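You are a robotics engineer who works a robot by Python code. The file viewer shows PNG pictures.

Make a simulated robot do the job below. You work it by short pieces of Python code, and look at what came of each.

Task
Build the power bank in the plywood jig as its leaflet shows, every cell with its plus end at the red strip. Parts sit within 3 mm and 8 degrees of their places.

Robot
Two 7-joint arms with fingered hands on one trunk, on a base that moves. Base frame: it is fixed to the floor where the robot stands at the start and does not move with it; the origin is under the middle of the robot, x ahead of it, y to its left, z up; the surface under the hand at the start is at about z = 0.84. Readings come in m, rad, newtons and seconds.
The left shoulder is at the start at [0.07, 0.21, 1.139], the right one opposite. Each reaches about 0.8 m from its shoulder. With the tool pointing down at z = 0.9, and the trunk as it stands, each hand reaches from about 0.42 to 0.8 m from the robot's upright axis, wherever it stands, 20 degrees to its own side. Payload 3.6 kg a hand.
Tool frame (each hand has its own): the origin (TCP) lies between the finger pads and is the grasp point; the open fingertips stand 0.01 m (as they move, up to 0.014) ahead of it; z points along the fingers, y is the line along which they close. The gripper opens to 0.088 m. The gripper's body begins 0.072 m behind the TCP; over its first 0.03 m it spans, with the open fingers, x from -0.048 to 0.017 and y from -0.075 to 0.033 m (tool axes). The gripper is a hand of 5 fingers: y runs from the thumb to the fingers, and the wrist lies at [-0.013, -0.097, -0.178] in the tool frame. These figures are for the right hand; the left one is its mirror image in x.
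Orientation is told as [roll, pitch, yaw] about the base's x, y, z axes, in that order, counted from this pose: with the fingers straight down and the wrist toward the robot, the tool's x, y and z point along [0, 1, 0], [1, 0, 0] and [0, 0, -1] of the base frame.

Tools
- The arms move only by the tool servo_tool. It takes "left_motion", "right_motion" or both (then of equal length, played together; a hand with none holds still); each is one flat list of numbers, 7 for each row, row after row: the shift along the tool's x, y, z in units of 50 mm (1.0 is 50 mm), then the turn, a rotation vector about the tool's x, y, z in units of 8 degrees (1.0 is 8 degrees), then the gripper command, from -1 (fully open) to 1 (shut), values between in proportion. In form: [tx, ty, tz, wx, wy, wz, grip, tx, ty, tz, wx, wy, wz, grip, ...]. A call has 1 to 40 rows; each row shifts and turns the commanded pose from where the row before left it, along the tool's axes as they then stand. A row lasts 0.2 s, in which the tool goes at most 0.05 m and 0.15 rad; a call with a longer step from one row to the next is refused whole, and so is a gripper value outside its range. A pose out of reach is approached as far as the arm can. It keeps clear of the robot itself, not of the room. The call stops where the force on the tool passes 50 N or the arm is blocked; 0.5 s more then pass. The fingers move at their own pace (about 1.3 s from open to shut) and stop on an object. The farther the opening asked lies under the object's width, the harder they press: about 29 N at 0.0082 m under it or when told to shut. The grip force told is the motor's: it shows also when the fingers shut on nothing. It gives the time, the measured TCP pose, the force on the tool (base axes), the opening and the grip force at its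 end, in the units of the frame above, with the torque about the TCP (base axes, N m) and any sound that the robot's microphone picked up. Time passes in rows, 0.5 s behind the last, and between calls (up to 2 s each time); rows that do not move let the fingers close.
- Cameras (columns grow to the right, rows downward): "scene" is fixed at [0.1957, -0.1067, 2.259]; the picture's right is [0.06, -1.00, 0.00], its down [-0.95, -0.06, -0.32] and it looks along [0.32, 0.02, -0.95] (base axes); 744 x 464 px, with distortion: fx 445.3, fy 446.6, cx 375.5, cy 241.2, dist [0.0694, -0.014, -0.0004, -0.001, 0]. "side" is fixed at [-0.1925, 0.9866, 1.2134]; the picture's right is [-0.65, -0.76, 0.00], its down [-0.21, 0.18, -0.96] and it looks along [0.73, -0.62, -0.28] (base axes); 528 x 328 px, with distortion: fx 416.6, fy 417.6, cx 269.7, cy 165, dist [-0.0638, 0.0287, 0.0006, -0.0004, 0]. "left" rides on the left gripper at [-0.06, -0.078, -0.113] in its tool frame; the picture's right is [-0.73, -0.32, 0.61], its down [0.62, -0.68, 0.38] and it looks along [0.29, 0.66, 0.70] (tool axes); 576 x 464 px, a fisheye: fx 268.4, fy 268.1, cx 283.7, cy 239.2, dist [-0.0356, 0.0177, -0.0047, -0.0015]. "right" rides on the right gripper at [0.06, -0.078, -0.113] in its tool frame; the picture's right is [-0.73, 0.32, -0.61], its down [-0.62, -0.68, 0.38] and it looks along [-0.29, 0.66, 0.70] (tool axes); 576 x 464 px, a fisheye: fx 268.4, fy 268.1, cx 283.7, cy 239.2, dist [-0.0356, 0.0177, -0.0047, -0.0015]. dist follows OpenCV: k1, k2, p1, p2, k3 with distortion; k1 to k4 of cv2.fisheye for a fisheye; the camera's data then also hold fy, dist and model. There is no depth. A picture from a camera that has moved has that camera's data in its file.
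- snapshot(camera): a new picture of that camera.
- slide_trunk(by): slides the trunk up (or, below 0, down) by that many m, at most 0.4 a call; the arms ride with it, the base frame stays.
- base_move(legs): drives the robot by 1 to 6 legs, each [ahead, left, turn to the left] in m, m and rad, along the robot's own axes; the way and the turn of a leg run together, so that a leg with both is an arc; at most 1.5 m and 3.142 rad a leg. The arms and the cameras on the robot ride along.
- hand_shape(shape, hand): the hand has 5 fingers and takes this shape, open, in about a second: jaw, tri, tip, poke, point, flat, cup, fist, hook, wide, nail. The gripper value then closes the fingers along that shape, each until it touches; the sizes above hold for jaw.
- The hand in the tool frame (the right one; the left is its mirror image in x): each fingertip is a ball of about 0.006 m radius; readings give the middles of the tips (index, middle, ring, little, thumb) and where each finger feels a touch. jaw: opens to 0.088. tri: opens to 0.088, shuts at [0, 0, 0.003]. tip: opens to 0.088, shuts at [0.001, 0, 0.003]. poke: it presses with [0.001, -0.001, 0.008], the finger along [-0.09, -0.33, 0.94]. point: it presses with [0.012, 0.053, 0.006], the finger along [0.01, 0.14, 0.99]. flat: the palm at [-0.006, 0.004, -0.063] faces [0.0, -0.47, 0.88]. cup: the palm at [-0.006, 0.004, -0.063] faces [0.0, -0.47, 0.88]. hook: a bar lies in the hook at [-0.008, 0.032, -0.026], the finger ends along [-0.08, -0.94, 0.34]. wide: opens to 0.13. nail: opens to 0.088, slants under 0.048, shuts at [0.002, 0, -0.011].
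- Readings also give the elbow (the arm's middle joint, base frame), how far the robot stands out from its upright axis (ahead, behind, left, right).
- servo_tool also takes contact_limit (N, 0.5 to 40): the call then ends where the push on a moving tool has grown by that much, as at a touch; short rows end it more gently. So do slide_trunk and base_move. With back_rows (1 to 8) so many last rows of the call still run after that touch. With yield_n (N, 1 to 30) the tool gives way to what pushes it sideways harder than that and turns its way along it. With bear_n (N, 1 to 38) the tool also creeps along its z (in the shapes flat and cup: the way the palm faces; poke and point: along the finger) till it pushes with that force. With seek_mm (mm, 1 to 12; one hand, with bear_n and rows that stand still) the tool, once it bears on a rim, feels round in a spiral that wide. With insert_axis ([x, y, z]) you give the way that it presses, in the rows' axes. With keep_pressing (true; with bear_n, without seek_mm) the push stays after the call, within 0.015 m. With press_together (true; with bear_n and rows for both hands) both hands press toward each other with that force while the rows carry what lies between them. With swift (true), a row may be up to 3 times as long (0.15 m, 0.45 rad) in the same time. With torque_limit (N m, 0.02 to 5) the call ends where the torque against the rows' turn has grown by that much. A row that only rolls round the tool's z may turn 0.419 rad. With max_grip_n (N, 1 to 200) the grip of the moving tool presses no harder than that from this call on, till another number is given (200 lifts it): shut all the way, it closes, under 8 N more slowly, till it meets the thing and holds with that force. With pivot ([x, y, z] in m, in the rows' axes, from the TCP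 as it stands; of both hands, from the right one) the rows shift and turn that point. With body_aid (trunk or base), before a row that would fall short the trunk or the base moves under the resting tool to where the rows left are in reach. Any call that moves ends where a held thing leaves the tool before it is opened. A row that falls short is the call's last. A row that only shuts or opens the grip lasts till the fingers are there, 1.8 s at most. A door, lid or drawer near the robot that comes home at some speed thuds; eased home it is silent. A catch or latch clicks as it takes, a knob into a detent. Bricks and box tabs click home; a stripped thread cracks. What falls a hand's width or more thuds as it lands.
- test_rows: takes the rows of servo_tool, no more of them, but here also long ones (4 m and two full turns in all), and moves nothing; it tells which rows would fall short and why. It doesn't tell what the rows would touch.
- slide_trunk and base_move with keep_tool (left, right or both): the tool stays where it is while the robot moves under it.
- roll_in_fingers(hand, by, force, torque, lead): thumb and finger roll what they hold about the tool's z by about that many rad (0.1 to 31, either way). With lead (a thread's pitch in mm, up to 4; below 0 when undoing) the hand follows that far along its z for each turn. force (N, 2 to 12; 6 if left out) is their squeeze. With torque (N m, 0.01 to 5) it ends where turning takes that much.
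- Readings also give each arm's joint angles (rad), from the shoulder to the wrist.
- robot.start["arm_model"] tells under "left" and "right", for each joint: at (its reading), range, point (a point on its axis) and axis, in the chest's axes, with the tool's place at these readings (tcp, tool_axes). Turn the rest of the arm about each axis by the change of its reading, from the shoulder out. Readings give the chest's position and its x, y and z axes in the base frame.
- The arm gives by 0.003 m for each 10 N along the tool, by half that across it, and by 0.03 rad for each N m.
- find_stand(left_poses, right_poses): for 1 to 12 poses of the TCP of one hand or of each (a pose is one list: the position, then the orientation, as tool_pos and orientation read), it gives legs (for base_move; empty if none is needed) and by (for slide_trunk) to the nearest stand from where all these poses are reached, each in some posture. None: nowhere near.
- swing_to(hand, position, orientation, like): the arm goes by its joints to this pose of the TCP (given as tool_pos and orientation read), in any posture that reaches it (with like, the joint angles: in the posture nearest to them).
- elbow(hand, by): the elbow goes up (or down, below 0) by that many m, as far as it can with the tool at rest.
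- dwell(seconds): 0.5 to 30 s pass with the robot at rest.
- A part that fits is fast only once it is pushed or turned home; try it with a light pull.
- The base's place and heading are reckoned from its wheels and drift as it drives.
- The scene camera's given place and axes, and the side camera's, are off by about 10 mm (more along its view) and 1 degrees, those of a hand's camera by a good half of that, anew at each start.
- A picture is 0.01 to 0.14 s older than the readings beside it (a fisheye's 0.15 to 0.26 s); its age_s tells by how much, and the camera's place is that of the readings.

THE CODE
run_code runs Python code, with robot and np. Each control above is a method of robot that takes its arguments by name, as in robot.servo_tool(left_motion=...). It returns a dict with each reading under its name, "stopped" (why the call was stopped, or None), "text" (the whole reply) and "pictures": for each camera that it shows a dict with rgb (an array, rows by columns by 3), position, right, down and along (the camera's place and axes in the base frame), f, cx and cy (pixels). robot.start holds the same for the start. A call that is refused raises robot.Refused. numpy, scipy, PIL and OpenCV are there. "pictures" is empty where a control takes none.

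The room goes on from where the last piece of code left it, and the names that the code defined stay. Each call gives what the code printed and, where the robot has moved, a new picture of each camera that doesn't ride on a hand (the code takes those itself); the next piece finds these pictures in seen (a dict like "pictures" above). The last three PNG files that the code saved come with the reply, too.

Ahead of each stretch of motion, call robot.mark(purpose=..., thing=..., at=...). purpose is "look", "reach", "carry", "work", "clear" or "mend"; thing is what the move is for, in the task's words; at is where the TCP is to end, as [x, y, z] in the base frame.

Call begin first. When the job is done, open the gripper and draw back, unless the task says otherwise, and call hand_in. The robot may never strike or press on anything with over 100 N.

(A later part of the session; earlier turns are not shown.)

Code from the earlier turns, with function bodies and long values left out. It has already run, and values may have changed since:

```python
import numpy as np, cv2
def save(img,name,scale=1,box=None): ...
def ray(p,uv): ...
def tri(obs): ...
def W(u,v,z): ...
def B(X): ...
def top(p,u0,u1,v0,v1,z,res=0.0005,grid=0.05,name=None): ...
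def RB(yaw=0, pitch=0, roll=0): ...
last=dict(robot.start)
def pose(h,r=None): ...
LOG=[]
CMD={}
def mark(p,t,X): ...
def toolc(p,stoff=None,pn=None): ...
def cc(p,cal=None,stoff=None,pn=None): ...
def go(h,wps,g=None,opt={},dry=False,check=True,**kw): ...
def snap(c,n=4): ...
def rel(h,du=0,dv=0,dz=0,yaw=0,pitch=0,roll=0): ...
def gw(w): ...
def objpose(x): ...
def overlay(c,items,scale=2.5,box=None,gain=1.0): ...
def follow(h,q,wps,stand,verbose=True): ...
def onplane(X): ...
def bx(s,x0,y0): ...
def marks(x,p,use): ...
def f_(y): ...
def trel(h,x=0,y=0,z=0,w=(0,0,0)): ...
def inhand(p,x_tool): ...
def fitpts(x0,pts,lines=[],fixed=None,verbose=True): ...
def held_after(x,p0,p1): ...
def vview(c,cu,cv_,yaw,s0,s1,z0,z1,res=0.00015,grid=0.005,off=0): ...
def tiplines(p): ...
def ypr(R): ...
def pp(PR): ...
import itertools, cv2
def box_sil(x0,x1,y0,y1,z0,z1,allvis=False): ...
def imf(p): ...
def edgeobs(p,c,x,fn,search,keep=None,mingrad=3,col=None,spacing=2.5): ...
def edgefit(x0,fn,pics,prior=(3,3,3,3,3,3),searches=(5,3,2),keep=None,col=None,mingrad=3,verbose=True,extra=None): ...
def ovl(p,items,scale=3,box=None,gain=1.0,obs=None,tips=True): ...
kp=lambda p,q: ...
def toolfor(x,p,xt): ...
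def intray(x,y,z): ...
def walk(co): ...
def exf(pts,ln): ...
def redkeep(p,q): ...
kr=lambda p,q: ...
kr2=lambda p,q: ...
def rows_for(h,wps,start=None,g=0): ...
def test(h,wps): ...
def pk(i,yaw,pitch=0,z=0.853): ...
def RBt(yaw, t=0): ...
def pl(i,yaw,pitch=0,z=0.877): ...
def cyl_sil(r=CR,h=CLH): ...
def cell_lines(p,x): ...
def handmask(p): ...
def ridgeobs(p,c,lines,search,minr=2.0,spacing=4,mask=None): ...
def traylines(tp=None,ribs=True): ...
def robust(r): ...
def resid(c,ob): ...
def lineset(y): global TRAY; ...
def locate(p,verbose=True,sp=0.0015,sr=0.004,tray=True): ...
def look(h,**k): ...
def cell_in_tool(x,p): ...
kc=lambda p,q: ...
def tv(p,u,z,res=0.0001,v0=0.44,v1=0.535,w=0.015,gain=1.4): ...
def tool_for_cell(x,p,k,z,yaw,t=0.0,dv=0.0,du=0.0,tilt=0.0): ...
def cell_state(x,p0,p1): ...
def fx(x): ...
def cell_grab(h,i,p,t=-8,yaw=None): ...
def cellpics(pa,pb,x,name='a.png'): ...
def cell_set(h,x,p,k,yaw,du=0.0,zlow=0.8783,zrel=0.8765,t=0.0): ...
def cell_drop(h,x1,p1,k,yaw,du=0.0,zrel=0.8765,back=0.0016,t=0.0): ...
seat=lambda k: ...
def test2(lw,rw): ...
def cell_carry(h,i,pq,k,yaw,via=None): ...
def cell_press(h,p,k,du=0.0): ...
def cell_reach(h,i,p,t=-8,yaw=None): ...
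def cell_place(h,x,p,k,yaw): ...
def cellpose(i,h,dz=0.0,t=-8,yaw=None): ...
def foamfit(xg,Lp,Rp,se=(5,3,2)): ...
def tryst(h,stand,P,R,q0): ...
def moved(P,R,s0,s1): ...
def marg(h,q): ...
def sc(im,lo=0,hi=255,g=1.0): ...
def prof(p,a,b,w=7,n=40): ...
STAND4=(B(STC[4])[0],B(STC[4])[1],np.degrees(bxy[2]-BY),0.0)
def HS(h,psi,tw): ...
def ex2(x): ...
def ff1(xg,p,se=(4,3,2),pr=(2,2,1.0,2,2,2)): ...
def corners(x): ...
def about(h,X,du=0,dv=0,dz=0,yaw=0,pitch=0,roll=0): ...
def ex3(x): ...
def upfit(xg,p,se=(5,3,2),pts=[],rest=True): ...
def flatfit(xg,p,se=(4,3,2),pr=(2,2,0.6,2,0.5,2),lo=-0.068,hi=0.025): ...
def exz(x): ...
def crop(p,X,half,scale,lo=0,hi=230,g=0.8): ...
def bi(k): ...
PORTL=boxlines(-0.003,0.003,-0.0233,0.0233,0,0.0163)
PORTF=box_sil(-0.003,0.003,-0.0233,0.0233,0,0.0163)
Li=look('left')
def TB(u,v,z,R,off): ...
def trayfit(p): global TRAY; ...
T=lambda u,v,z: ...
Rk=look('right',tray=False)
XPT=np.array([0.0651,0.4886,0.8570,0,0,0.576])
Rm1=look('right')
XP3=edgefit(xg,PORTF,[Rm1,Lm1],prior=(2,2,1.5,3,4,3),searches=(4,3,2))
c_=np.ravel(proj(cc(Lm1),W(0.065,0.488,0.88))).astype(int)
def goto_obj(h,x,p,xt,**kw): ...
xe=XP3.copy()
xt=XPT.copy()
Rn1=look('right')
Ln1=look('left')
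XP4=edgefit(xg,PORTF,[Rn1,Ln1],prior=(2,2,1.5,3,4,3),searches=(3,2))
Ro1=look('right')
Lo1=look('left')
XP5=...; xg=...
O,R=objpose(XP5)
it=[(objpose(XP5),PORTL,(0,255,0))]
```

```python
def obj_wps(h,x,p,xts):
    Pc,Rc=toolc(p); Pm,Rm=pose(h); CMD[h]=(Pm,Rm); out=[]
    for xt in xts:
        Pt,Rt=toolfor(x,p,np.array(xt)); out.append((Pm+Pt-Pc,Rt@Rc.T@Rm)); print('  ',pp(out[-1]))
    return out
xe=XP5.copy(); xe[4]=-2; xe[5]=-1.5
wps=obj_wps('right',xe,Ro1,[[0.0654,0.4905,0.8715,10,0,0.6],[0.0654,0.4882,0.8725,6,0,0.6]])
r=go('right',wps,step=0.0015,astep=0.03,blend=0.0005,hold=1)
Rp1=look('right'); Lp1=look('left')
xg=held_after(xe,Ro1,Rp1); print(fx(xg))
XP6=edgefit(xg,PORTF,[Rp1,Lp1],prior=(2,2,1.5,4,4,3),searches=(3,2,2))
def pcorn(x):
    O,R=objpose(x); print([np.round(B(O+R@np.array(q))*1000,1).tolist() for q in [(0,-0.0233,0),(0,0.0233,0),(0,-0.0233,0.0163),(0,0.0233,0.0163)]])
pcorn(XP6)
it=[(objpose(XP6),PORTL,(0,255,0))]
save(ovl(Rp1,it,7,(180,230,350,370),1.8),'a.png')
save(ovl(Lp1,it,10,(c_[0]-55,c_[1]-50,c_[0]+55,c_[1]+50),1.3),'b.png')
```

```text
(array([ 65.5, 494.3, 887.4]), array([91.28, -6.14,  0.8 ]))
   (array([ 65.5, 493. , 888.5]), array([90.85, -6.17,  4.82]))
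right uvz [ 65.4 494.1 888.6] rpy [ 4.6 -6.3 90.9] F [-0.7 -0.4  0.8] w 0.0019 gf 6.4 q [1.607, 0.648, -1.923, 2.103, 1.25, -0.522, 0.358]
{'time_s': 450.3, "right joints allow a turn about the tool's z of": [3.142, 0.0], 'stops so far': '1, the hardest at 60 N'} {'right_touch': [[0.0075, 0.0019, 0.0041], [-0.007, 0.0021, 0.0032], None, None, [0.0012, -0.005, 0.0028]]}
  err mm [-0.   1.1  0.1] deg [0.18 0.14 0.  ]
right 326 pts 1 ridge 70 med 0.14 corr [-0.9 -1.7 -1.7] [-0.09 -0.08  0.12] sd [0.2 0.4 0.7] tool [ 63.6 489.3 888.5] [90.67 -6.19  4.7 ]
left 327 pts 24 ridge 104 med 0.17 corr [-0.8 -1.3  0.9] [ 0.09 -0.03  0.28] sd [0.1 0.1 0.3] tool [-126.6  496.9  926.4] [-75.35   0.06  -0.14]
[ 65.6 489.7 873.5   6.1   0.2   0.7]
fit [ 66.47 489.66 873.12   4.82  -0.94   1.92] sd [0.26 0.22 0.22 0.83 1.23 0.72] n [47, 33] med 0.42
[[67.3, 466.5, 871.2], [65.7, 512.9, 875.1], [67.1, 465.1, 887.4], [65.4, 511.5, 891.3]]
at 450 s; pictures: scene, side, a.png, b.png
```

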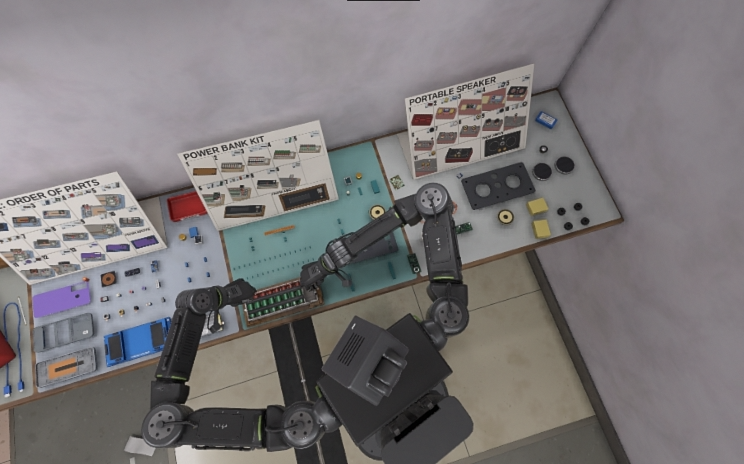

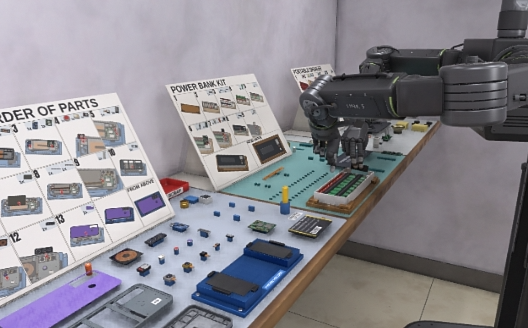

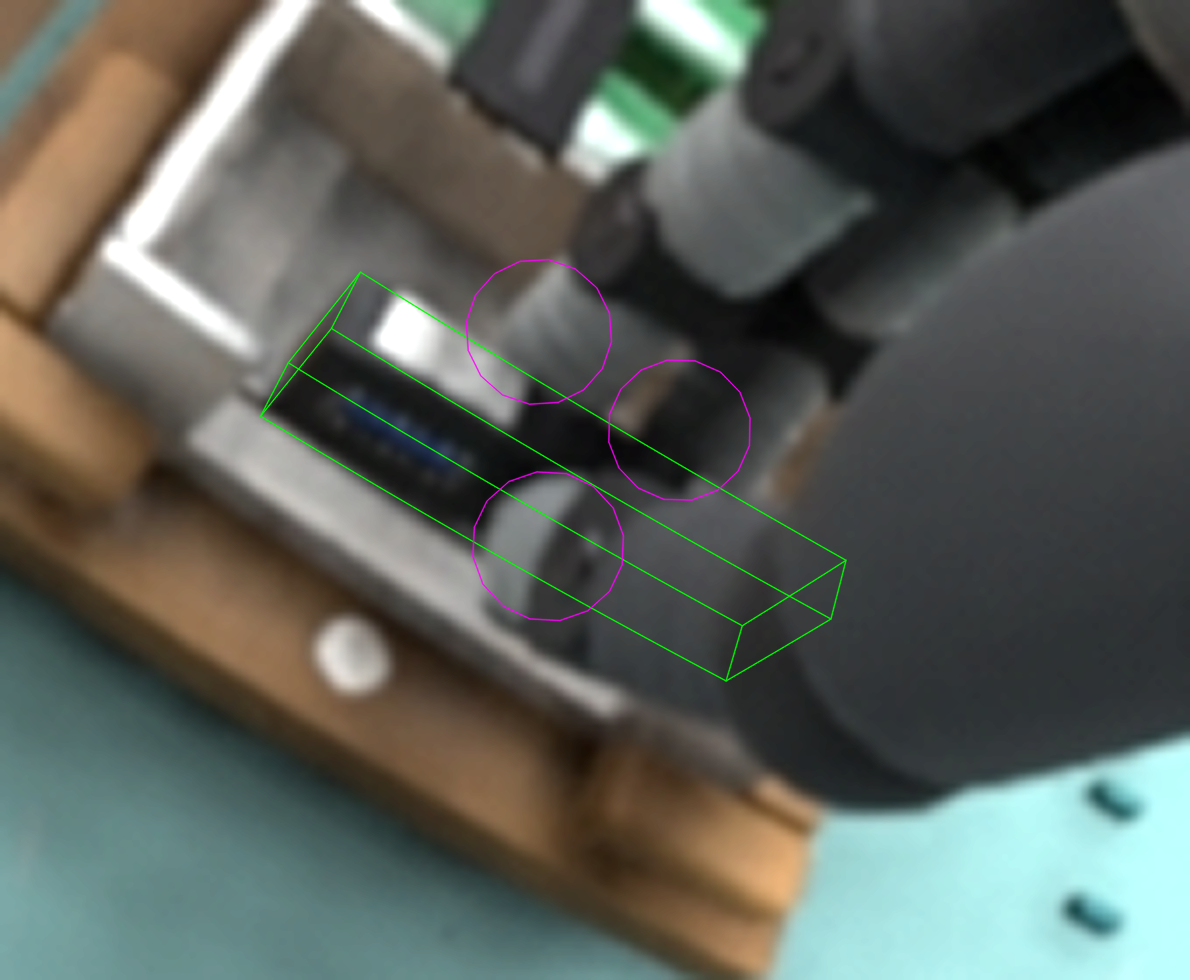

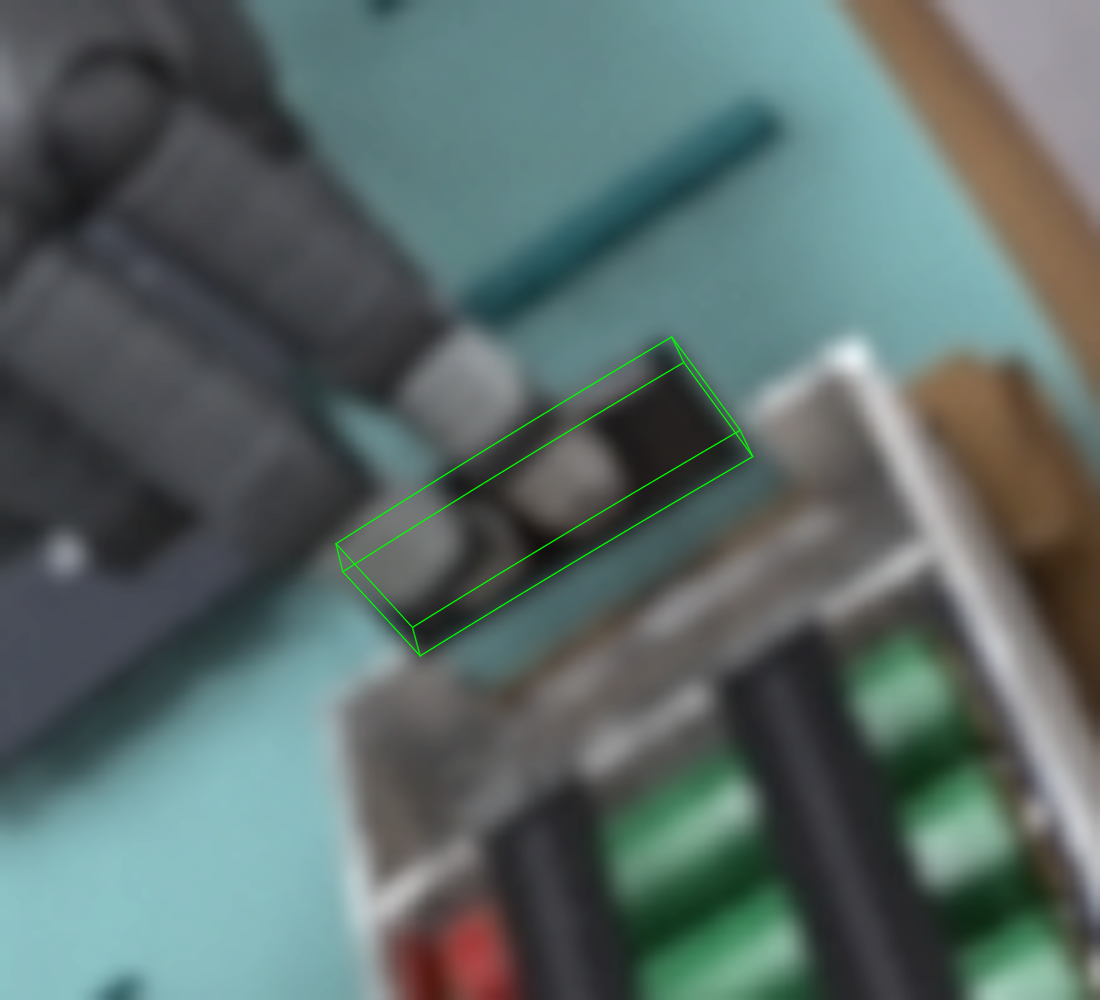

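```python
xe=XP6.copy(); xe[5]=1.3
wps=obj_wps('right',xe,Rp1,[[0.0656,0.4875,0.8731,4.5,0,0.6],[0.0654,0.4876,0.869,2,0,0.6],[0.0653,0.4879,0.863,0.5,0,0.6]])
r=go('right',wps,step=0.002,astep=0.03,blend=0.0003,hold=1,opt=dict(contact_limit=2.5))
Rq1=look('right'); Lq1=look('left')
xg=held_after(xe,Rp1,Rq1); print(fx(xg))
XP7=edgefit(xg,PORTF,[Rq1,Lq1],prior=(2,2,1.5,4,4,3),searches=(3,2,2)); pcorn(XP7)
it=[(objpose(XP7),PORTL,(0,255,0))]
save(ovl(Rq1,it,7,(180,230,350,370),1.8),'a.png')
save(ovl(Lq1,it,10,(c_[0]-55,c_[1]-50,c_[0]+55,c_[1]+50),1.3),'b.png')
```

```text
(array([ 64.8, 492.1, 888.6]), array([90.13, -7.24,  4.97]))
   (array([ 64.6, 492.9, 884.5]), array([89.81, -7.21,  7.49]))
   (array([ 64.5, 493.6, 878.5]), array([89.62, -7.18,  9.01]))
right uvz [ 65.3 493.6 878.6] rpy [ 8.9 -7.2 89.7] F [0.6 2.3 0.6] w 0.0033 gf 6.3 q [1.578, 0.654, -1.936, 2.065, 1.353, -0.468, 0.281]
{'time_s': 452.6, "right joints allow a turn about the tool's z of": [0.0, 0.0], 'stops so far': '1, the hardest at 60 N'} {'right_touch': [[0.0067, 0.0031, 0.0032], [-0.0068, 0.0011, 0.0029], None, None, [0.0009, -0.0054, 0.0022]]}
  err mm [0.8 0.1 0.1] deg [ 0.12 -0.02  0.03]
no matches
right 328 pts 0 ridge 68 med 0.1 corr [-1.9 -1.1  0.6] [-0.03 -0.01 -0.01] sd [0.3 0.6 0.8] tool [ 63.7 488.1 878.7] [89.46 -7.12  9.05]
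left 329 pts 24 ridge 104 med 0.16 corr [-0.8 -1.3  0.9] [ 0.1  -0.03  0.28] sd [0.1 0.1 0.3] tool [-126.6  497.   926.3] [-75.35   0.07  -0.15]
[ 66.2 487.2 863.3   0.5   0.1   0.6]
fit [ 65.35 488.28 863.08   2.44   0.39  -0.16] sd [0.24 0.26 0.25 0.96 1.09 0.81] n [46, 34] med 0.4
[[65.3, 465.0, 862.1], [65.4, 511.6, 864.1], [65.4, 464.3, 878.4], [65.5, 510.9, 880.4]]
at 453 s; pictures: scene, side, a.png, b.png
```

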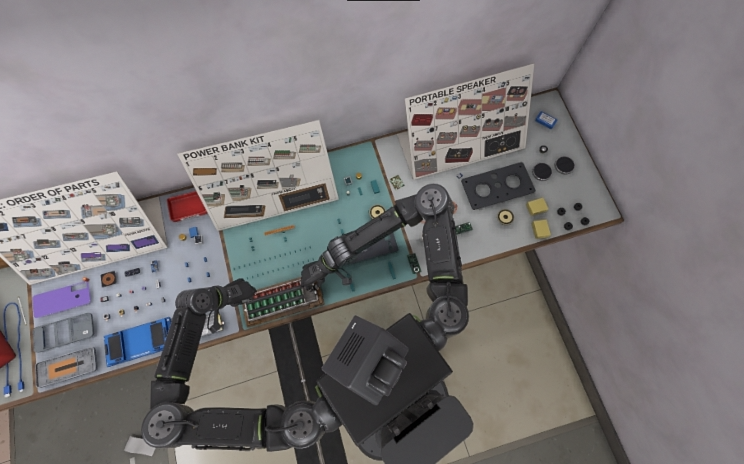

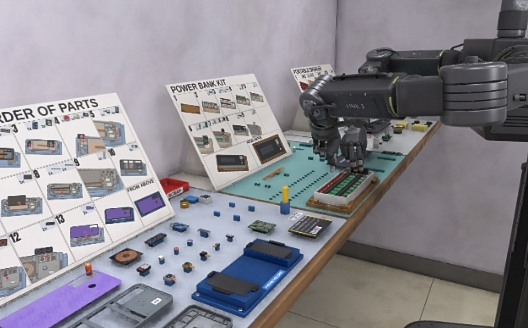

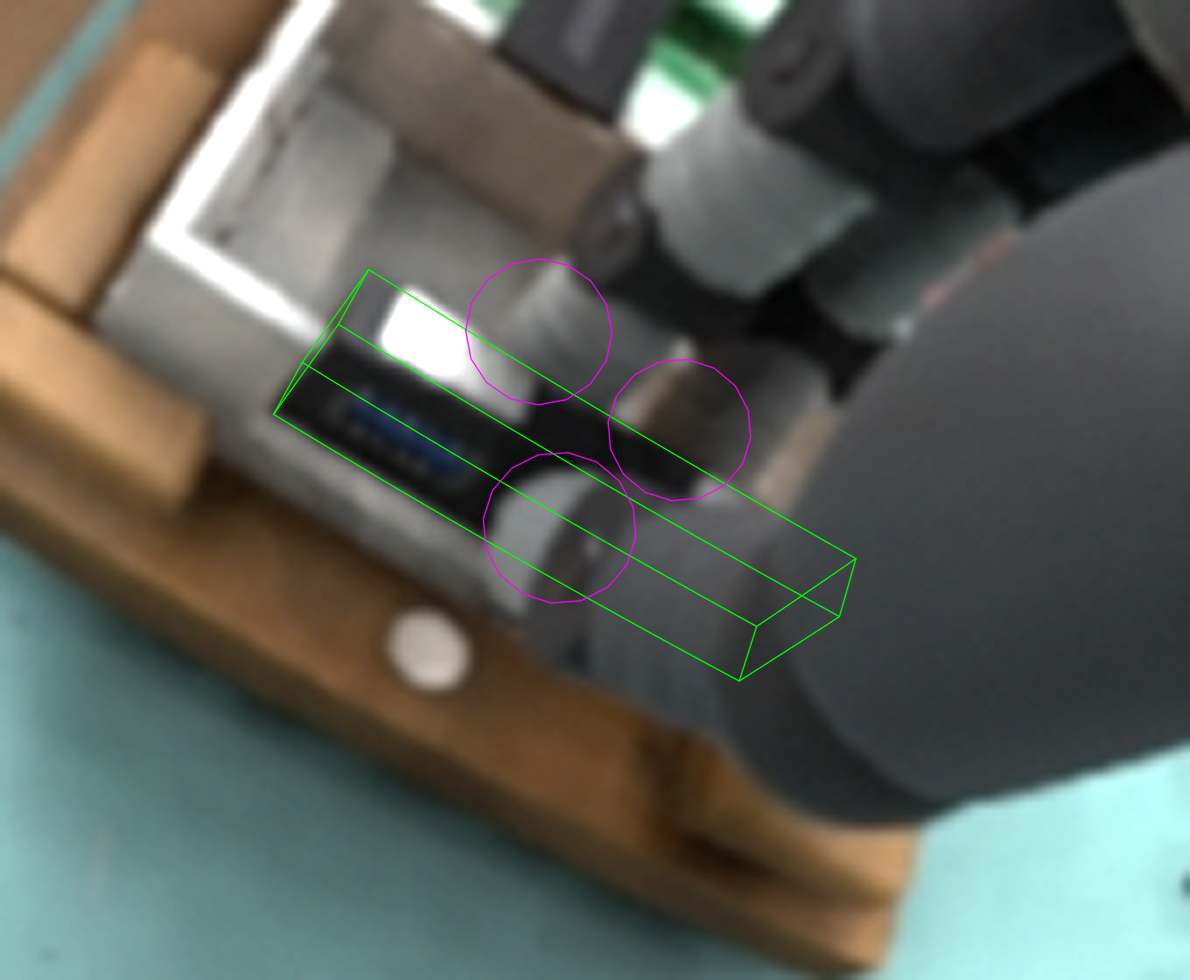

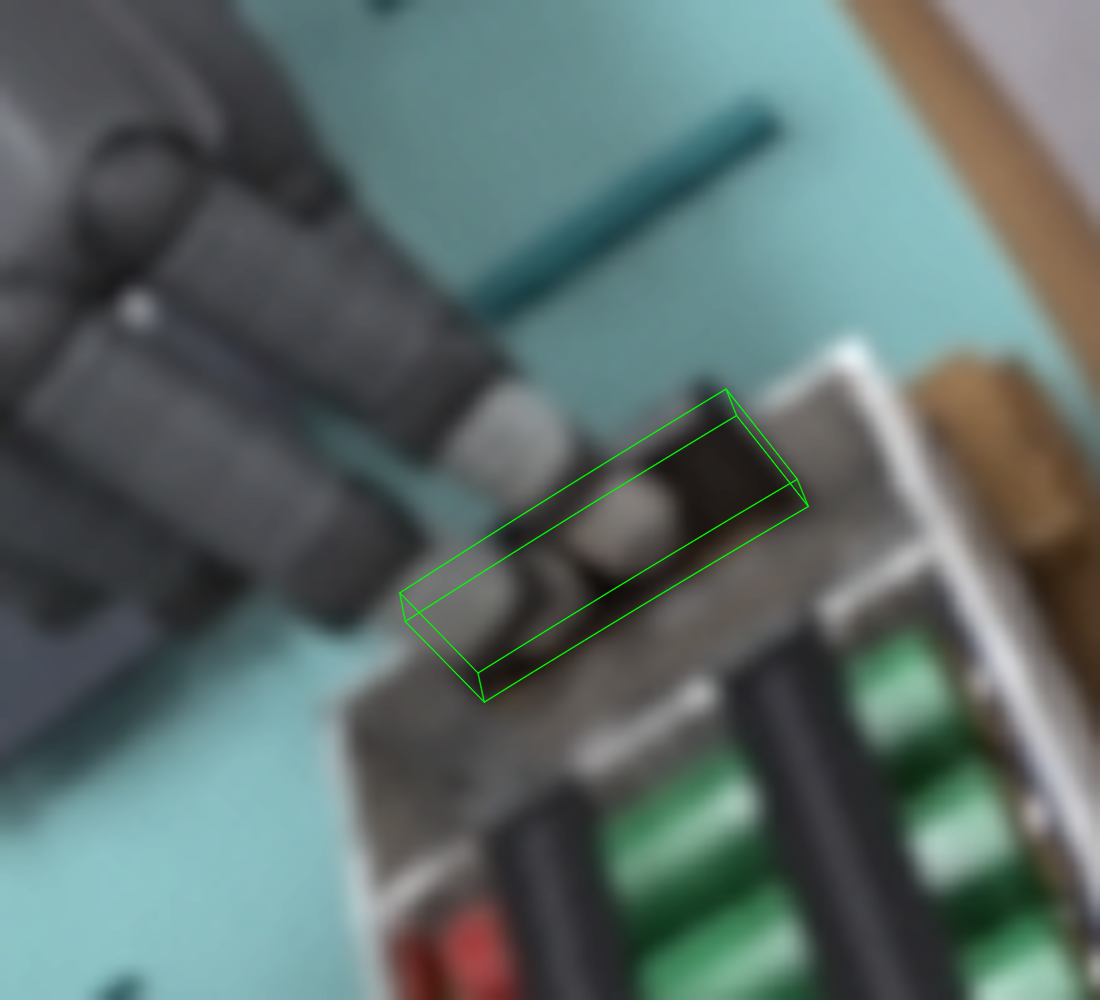

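```python
mark('work','port block',pose('right')[0]+W(0,0,-0.006))
r=go('right',[rel('right',0,0.0009,-0.003,yaw=0.4),rel('right',0,0.0009,-0.0105,yaw=0.4)],step=0.002,blend=0.0005,opt=dict(contact_limit=7))
Rr1=look('right'); Lr1=look('left')
XP8=edgefit(XPT,PORTF,[Rr1,Lr1],prior=(2,2,1.5,4,4,3),searches=(3,2,2)); pcorn(XP8)
it=[(objpose(XP8),PORTL,(0,255,0))]
save(ovl(Rr1,it,7,(180,230,350,370),1.8),'a.png')
save(ovl(Lr1,it,10,(c_[0]-55,c_[1]-50,c_[0]+55,c_[1]+50),1.3),'b.png')
```

```text
STOPPED stopped in row 7 (right hand): the force on the tool changed by as much as was asked; the commanded pose now lies on the row's line, as far along as the tool got
right uvz [ 65.  493.1 870.5] rpy [ 9.2 -7.2 90.1] F [-1.   1.1  2.6] w 0.0034 gf 5.5 q [1.564, 0.644, -1.939, 2.044, 1.368, -0.459, 0.25]
{'time_s': 454.8, "right joints allow a turn about the tool's z of": [0.0, 0.0], 'heard': 'snap', 'stops so far': '1, the hardest at 60 N', 'stopped in row 7 (right hand)': "the force on the tool changed by as much as was asked; the commanded pose now lies on the row's line, as far along as the tool got"} {'right_touch': [[0.0076, 0.0025, 0.0027], [-0.0069, 0.0016, 0.0034], None, None, [0.0011, -0.0046, 0.002]]}
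  err mm [ 0.5 -1.3  2.5] deg [-0.16 -0.02  0.07]
no matches
right 330 pts 0 ridge 71 med 0.12 corr [-2.5 -0.5  1.3] [-0.02 -0.01  0.04] sd [0.3 0.6 0.7] tool [ 62.7 488.7 872.1] [89.87 -6.95  9.21]
left 331 pts 24 ridge 103 med 0.17 corr [-0.8 -1.1  0.8] [ 0.08 -0.03  0.29] sd [0.1 0.1 0.3] tool [-126.6  496.9  926.1] [-75.35   0.06  -0.15]
fit [ 65.6  488.26 858.08  -0.39  -2.97   1.73] sd [0.24 0.21 0.21 0.85 1.11 0.74] n [47, 34] med 0.21
[[66.3, 465.0, 858.2], [64.9, 511.6, 857.9], [65.5, 465.1, 874.5], [64.1, 511.6, 874.2]]
at 455 s; pictures: scene, side, a.png, b.png
```

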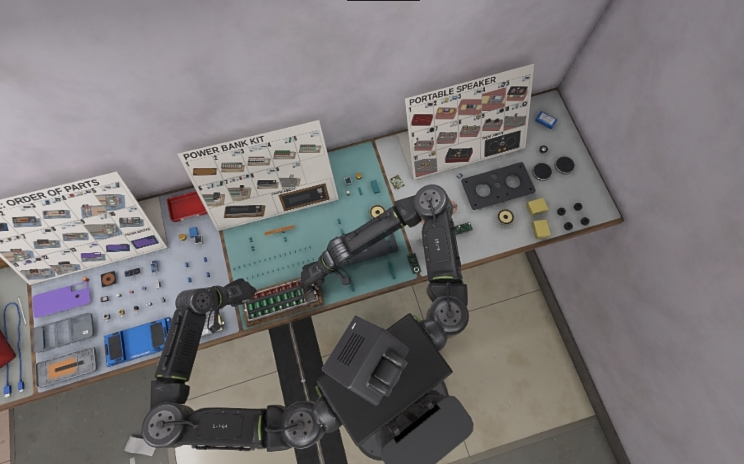

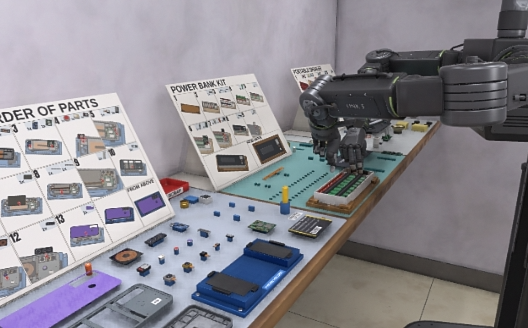

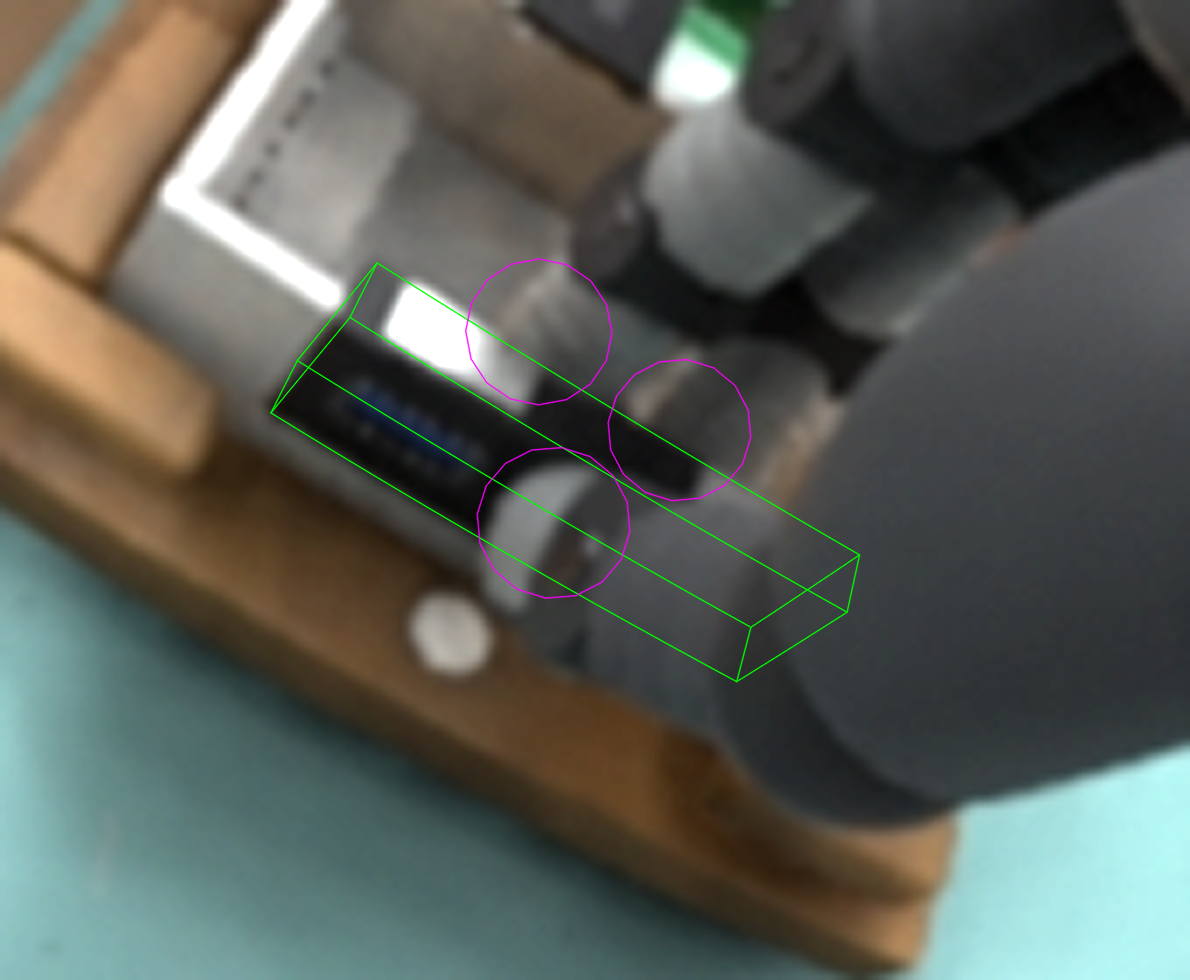

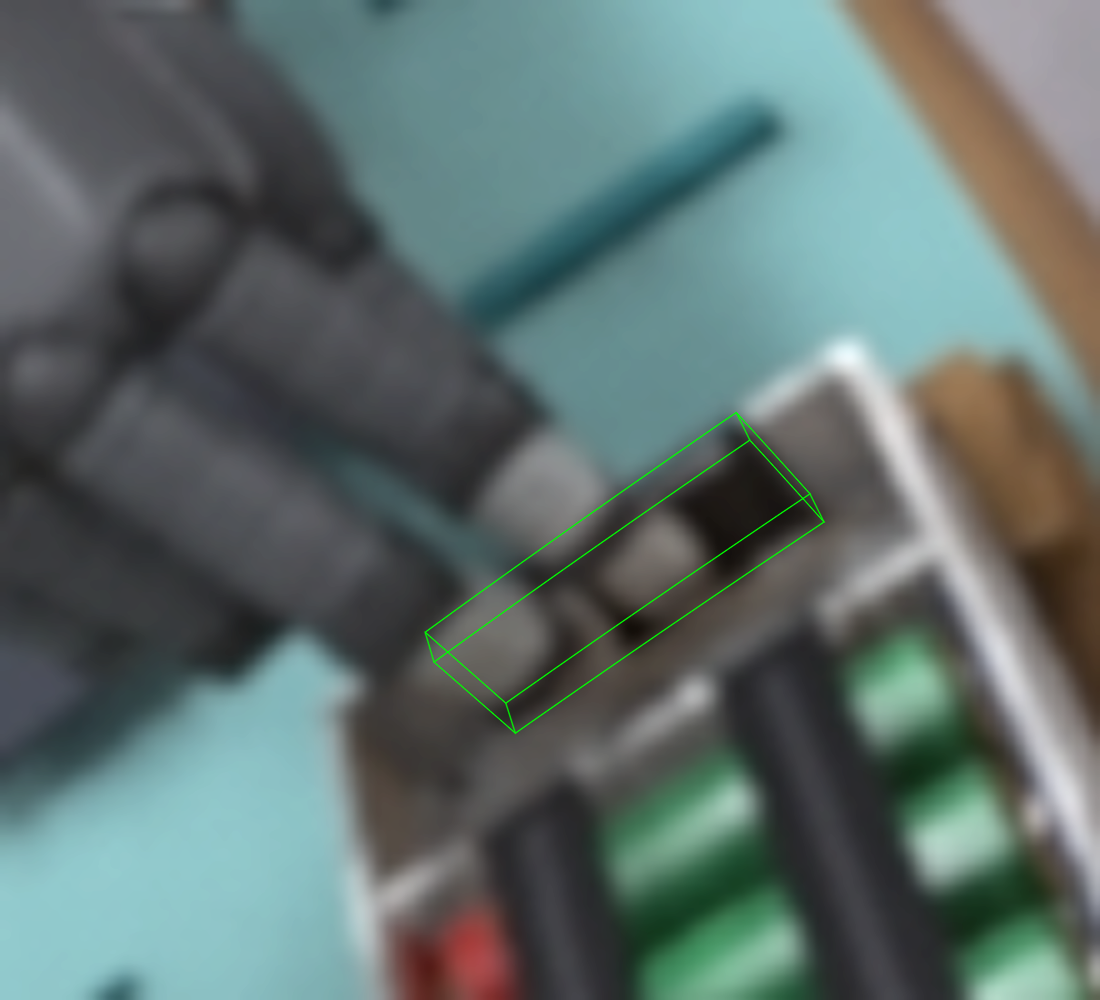

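```python
def intool(p,uv,x):
    P,R=toolc(p); C=cc(p); o=R.T@(C['position']-P); d=R.T@ray(C,uv); t=(x-o[0])/d[0]; return np.round((o+t*d)*1000,1)
b_=bx(7,180,230)
for nm,uv,xs in [('DIP',b_(622,218),(0.012,0.014,0.016)),('PIP',b_(790,55),(0.013,0.015,0.017)),('thumb IP',b_(594,545),(0.006,0.008,0.010))]:
    print(nm,[intool(Rr1,uv,x) for x in xs])
b_=bx(6,190,230)
for nm,uv,xs in [('DIP',b_(515,105),(0.012,0.014,0.016)),('thumb IP',b_(425,540),(0.006,0.008,0.010))]:
    print('open18',nm,[intool(Rk,uv,x) for x in xs])
save(Rr1['rgb'],'a.png',4,(200,150,480,420))
Sd=snap('side',n=8); save(sc(Sd['rgb'],0,200,0.7),'c.png',14,(320,120,395,190))
```

```text
DIP [array([ 12. ,  10. , -10.2]), array([ 14. ,   6.2, -15.2]), array([ 16. ,   2.4, -20.1])]
PIP [array([ 13. ,  17.7, -27.7]), array([ 15. ,  13.5, -32. ]), array([ 17. ,   9.3, -36.3])]
thumb IP [array([  6. , -18. , -16.7]), array([  8. , -20.2, -20.8]), array([ 10. , -22.4, -24.9])]
open18 DIP [array([ 12. ,  20.2, -10.5]), array([ 14. ,  16. , -15.4]), array([ 16. ,  11.8, -20.4])]
open18 thumb IP [array([  6. , -25.1, -18.1]), array([  8. , -27. , -22.2]), array([ 10. , -28.9, -26.2])]
at 455 s; pictures: a.png, c.png
```

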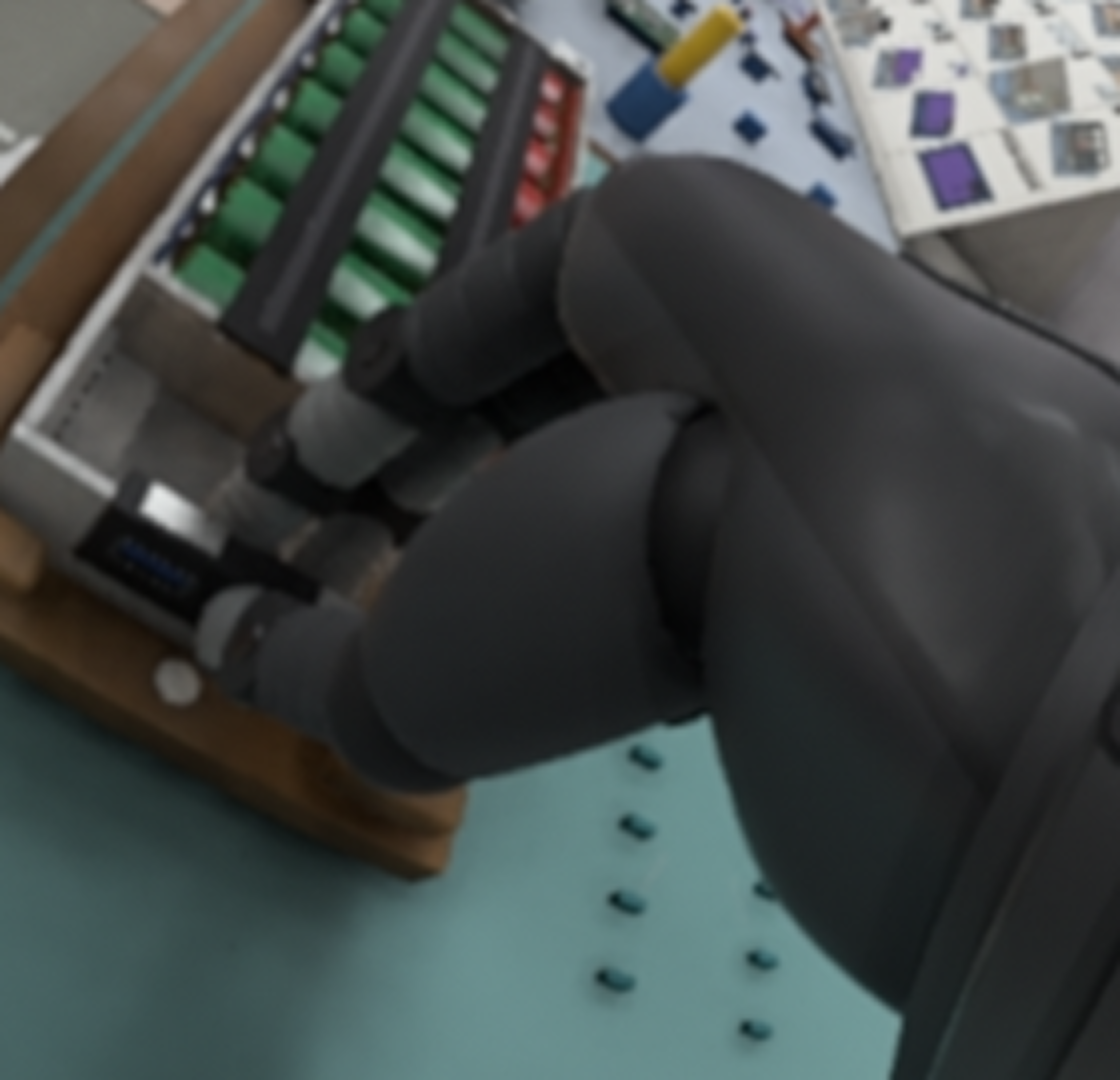

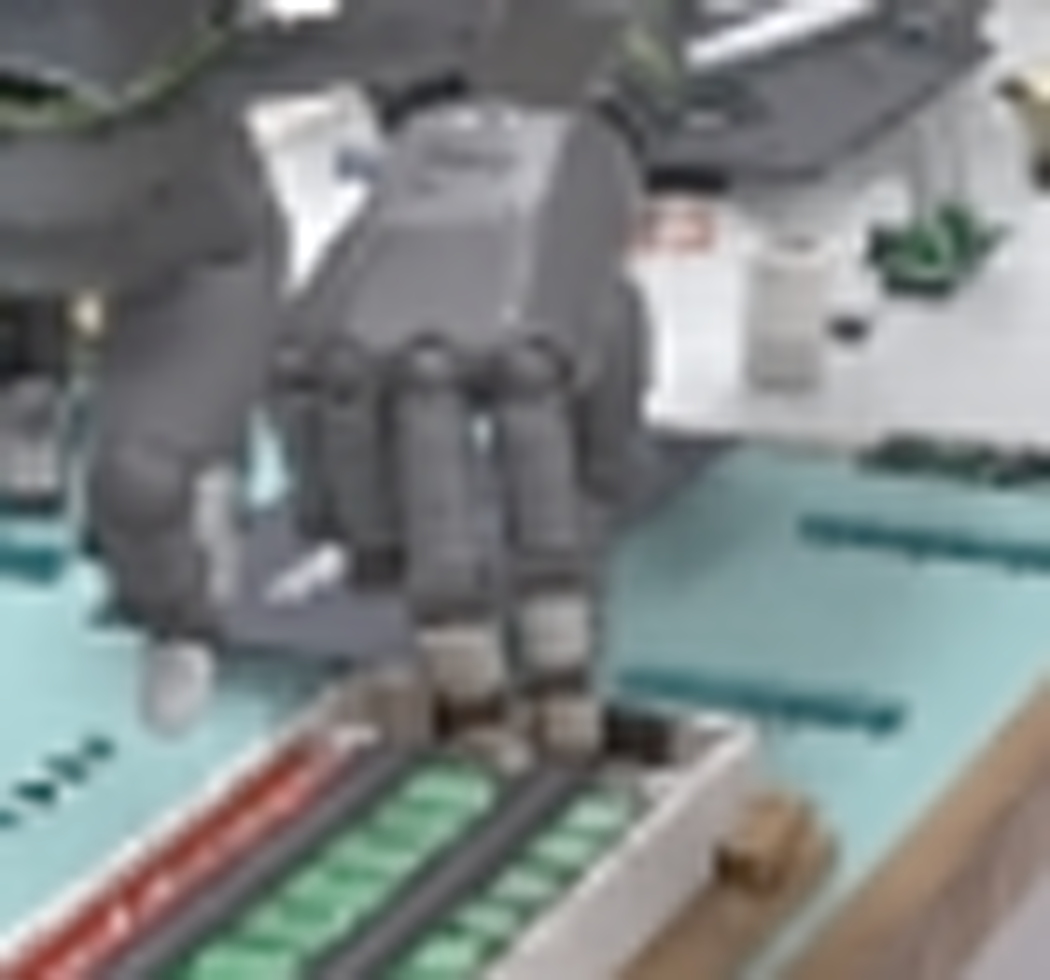

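```python
P,R=toolc(Rr1); bA=bx(7,180,230); bB=bx(10,c_[0]-55,c_[1]-50)
for nm,a,b2 in [('mid phalanx',bA(755,195),bB(540,484)),('distal',bA(590,345),bB(648,556)),('DIP',bA(670,260),bB(598,518)),('PIP',bA(850,85),bB(462,430))]:
    X,e=tri([(cc(Rr1),a),(cc(Lr1),b2)]); print(nm,np.round(R.T@(X-P)*1000,1),np.round(e,1).tolist())
# find stored side-on views of the other hand
for p in LOG:
    if p.get('cam')=='right' and p['id'] in (129,132,135,138,143,147,152,156,161,165,170,174): pass
save(np.hstack([cv2.resize(sc(LOG[i]['rgb'],0,200,0.7)[40:150,290:400],None,fx=6,fy=6,interpolation=cv2.INTER_CUBIC) for i in (129,135,143)]),'a.png')
```

```text
mid phalanx [  7.1  13.4 -17.9] [[-1.4, -0.5], [-0.7, 0.2]]
distal [5.9 6.1 1.1] [[-1.3, -0.5], [-0.6, 0.2]]
DIP [ 7.1 10.5 -8.8] [[-1.4, -0.5], [-0.7, 0.3]]
PIP [  8.6  17.3 -30. ] [[0.2, 0.1], [0.1, -0.0]]
at 455 s; pictures: a.png
```

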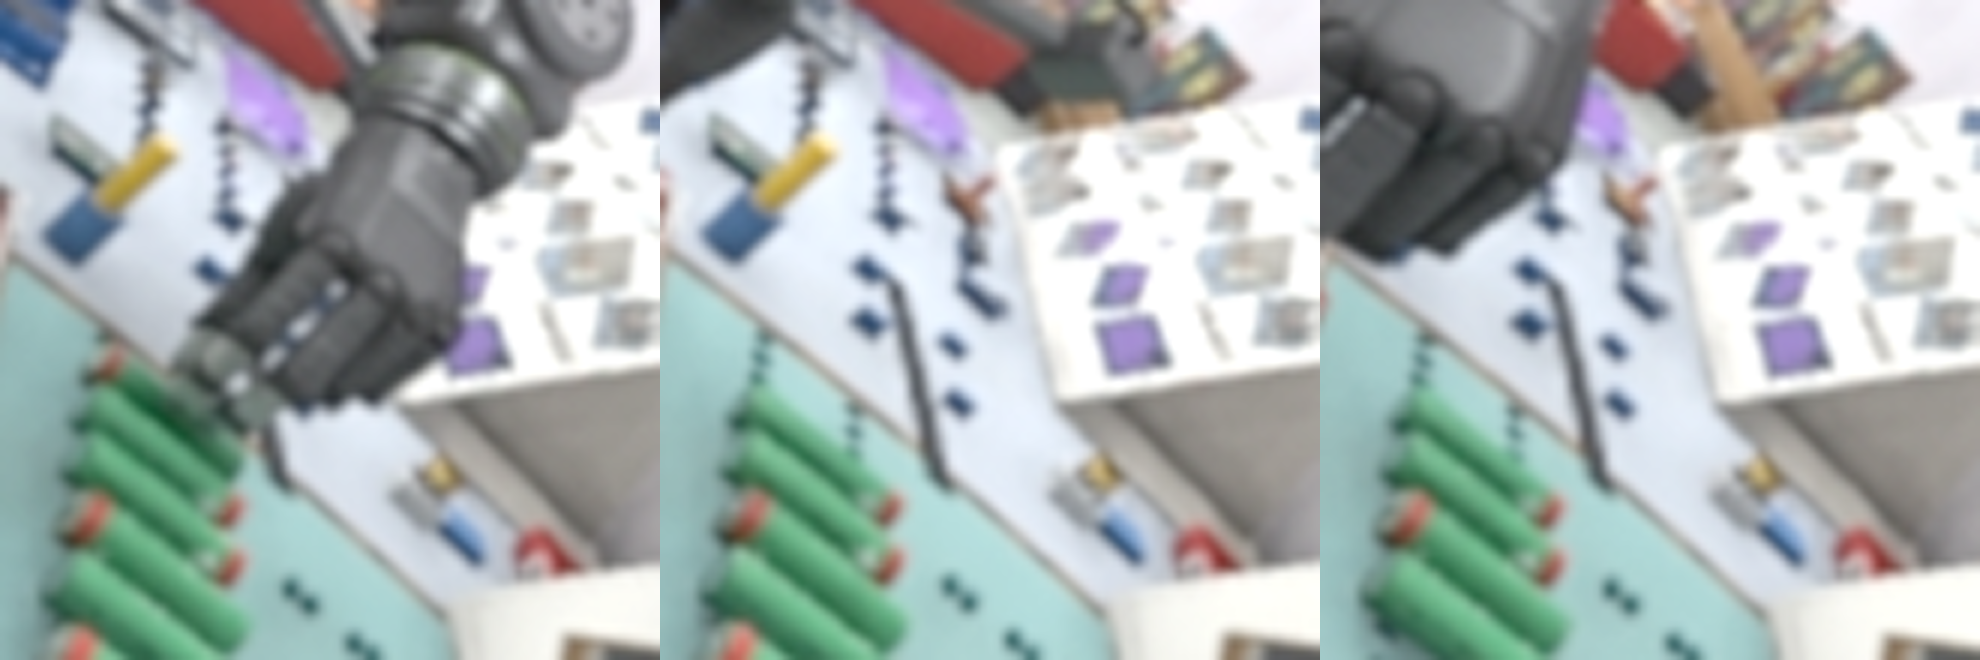

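```python
qR=last['right_joint angles']; qL=last['left_joint angles']
for yaw in (0,90,180):
    print('--- right yaw',yaw)
    ys=[90,(90+yaw)/2,yaw]
    wr=[(W(0.065,0.493,0.915),RB(90,-5,5)),(W(0.25,0.53,0.93),RB(ys[1])),(W(0.40,0.483,0.90),RB(yaw)),(W(0.40,0.483,0.852),RB(yaw)),(W(0.40,0.483,0.91),RB(yaw)),(W(0.25,0.56,0.92),RB(yaw)),(W(0.045,0.485,0.91),RB(yaw)),(W(0.045,0.485,0.866),RB(yaw))]
    q,_=follow('right',qR,wr,STAND4); print(test('right',wr))
print('--- left yaw 0')
wl=[(W(0.1,0.55,0.94),RB(-30)),(W(0.40,0.483,0.90),RB(0)),(W(0.40,0.483,0.852),RB(0)),(W(0.045,0.485,0.91),RB(0)),(W(0.045,0.485,0.866),RB(0))]
q,_=follow('left',qL,wl,STAND4)
```

```text
--- right yaw 0
[ 65. 493. 915.] err 0.0 end 0.0 [ 1.68  0.65 -1.89  2.12  1.36 -0.58  0.36] elbow [0.46 0.56 1.16]
[250. 530. 930.] err 14.0 end 14.0 [ 1.78  1.23 -1.93  2.51  0.97 -1.01  1.  ] elbow [0.61 0.47 1.16]
[400. 483. 900.] err 82.2 end 82.2 [ 2.27  1.86 -2.49  2.51  0.89 -1.3   1.1 ] elbow [0.68 0.32 1.08]
[400. 483. 852.] err 75.1 end 64.8 [ 1.96  1.75 -2.57  2.51  0.47 -1.08  1.41] elbow [0.68 0.33 1.1 ]
[400. 483. 910.] err 84.2 end 84.2 [ 2.3   1.85 -2.45  2.51  0.95 -1.35  1.08] elbow [0.68 0.32 1.08]
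[250. 560. 920.] err 76.7 end 0.0 [ 2.15  0.76 -2.38  2.5   0.9  -1.32  2.17] elbow [0.51 0.52 1.25]
[ 45. 485. 910.] err 0.1 end 0.1 [ 1.99 -0.03 -2.06  2.06  1.27 -1.41  2.44] elbow [0.26 0.52 1.25]
[ 45. 485. 866.] err 0.0 end 0.0 [ 1.9  -0.08 -2.15  2.02  1.17 -1.39  2.51] elbow [0.25 0.52 1.22]
right hand would fall short: row 2, 3, 4, 5, 6, 7 (row 2: joint 4 at its end (1 is at the shoulder); short by 0.038 m and 0.175 rad; another posture of the arm reaches the last pose; with body_aid the robot looks for a place from which the rows are in reach)
right fingertips at the last pose, as now bent (base frame): [[0.474, 0.134, 0.862], [0.479, 0.12, 0.864], [0.475, 0.104, 0.922], [0.477, 0.093, 0.926], [0.462, 0.122, 0.865]]
--- right yaw 90
[ 65. 493. 915.] err 0.0 end 0.0 [ 1.68  0.65 -1.89  2.12  1.36 -0.58  0.36] elbow [0.46 0.56 1.16]
[250. 530. 930.] err 0.1 end 0.0 [ 1.84  1.28 -1.99  2.33  1.69 -0.78 -0.29] elbow [0.62 0.46 1.16]
[400. 483. 900.] err 0.1 end 0.0 [ 1.81  1.93 -2.01  2.41  1.84 -1.04 -0.89] elbow [0.69 0.28 1.11]
[400. 483. 852.] err 0.0 end 0.0 [ 1.76  1.88 -2.16  2.35  1.76 -0.88 -0.96] elbow [0.69 0.29 1.11]
[400. 483. 910.] err 0.0 end 0.0 [ 1.83  1.93 -1.98  2.42  1.86 -1.07 -0.87] elbow [0.69 0.28 1.11]
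[250. 560. 920.] err 0.0 end 0.0 [ 1.83  1.23 -2.02  2.21  1.77 -0.75 -0.4 ] elbow [0.61 0.47 1.16]
[ 45. 485. 910.] err 0.1 end 0.0 [ 1.74  0.5  -1.92  2.1   1.23 -0.67  0.53] elbow [0.41 0.56 1.18]
[ 45. 485. 866.] err 0.0 end 0.0 [ 1.64  0.48 -1.97  2.07  1.09 -0.64  0.58] elbow [0.41 0.56 1.15]
every row is in reach
--- right yaw 180
[ 65. 493. 915.] err 0.0 end 0.0 [ 1.68  0.65 -1.89  2.12  1.36 -0.58  0.36] elbow [0.46 0.56 1.16]
[250. 530. 930.] err 0.1 end 0.0 [ 1.67  1.09 -1.79  2.05  2.16 -1.16 -1.24] elbow [0.58 0.5  1.15]
[400. 483. 900.] err 12.3 end 12.3 [ 2.22  1.19 -2.57  2.18  2.14 -1.41 -2.1 ] elbow [0.61 0.46 1.2 ]
[400. 483. 852.] err 0.0 end 0.0 [ 2.08  1.19 -2.57  2.13  2.07 -1.34 -2.17] elbow [0.61 0.47 1.18]
[400. 483. 910.] err 17.5 end 17.5 [ 2.24  1.18 -2.57  2.19  2.16 -1.41 -2.09] elbow [0.61 0.46 1.2 ]
[250. 560. 920.] err 0.1 end 0.0 [ 2.02  0.65 -2.33  1.75  2.49 -1.37 -2.15] elbow [0.47 0.54 1.23]
[ 45. 485. 910.] err 0.0 end 0.0 [ 1.86  0.09 -2.14  1.46  2.65 -1.22 -1.91] elbow [0.29 0.54 1.21]
[ 45. 485. 866.] err 0.0 end 0.0 [ 1.77  0.07 -2.18  1.43  2.61 -1.17 -1.94] elbow [0.29 0.54 1.18]
right hand would fall short: row 3, 5 (row 3: joint 3, 6 at its end (1 is at the shoulder); short by 0.014 m and 0.07 rad; another posture of the arm reaches the last pose; with body_aid the robot looks for a place from which the rows are in reach)
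right fingertips at the last pose, as now bent (base frame): [[0.468, 0.115, 0.863], [0.463, 0.129, 0.864], [0.466, 0.145, 0.921], [0.465, 0.155, 0.925], [0.48, 0.126, 0.865]]
--- left yaw 0
[100. 550. 940.] err 0.2 end 0.1 [ 1.72  0.5  -1.8   2.07  1.1  -0.91  0.92] elbow [-0.22  0.35  1.17]
[400. 483. 900.] err 47.9 end 47.9 [ 1.54 -0.4  -1.75  1.68  0.88 -1.41  1.83] elbow [0.04 0.43 1.13]
[400. 483. 852.] err 47.5 end 46.2 [ 1.34 -0.4  -1.81  1.61  0.71 -1.41  1.79] elbow [0.04 0.42 1.07]
[ 45. 485. 910.] err 28.7 end 0.0 [ 1.91  0.53 -2.11  2.39  0.8  -1.15  1.77] elbow [-0.22  0.33  1.22]
[ 45. 485. 866.] err 0.0 end 0.0 [ 1.79  0.5  -2.17  2.34  0.64 -1.15  1.83] elbow [-0.22  0.34  1.18]
at 455 s; pictures: scene, side
```

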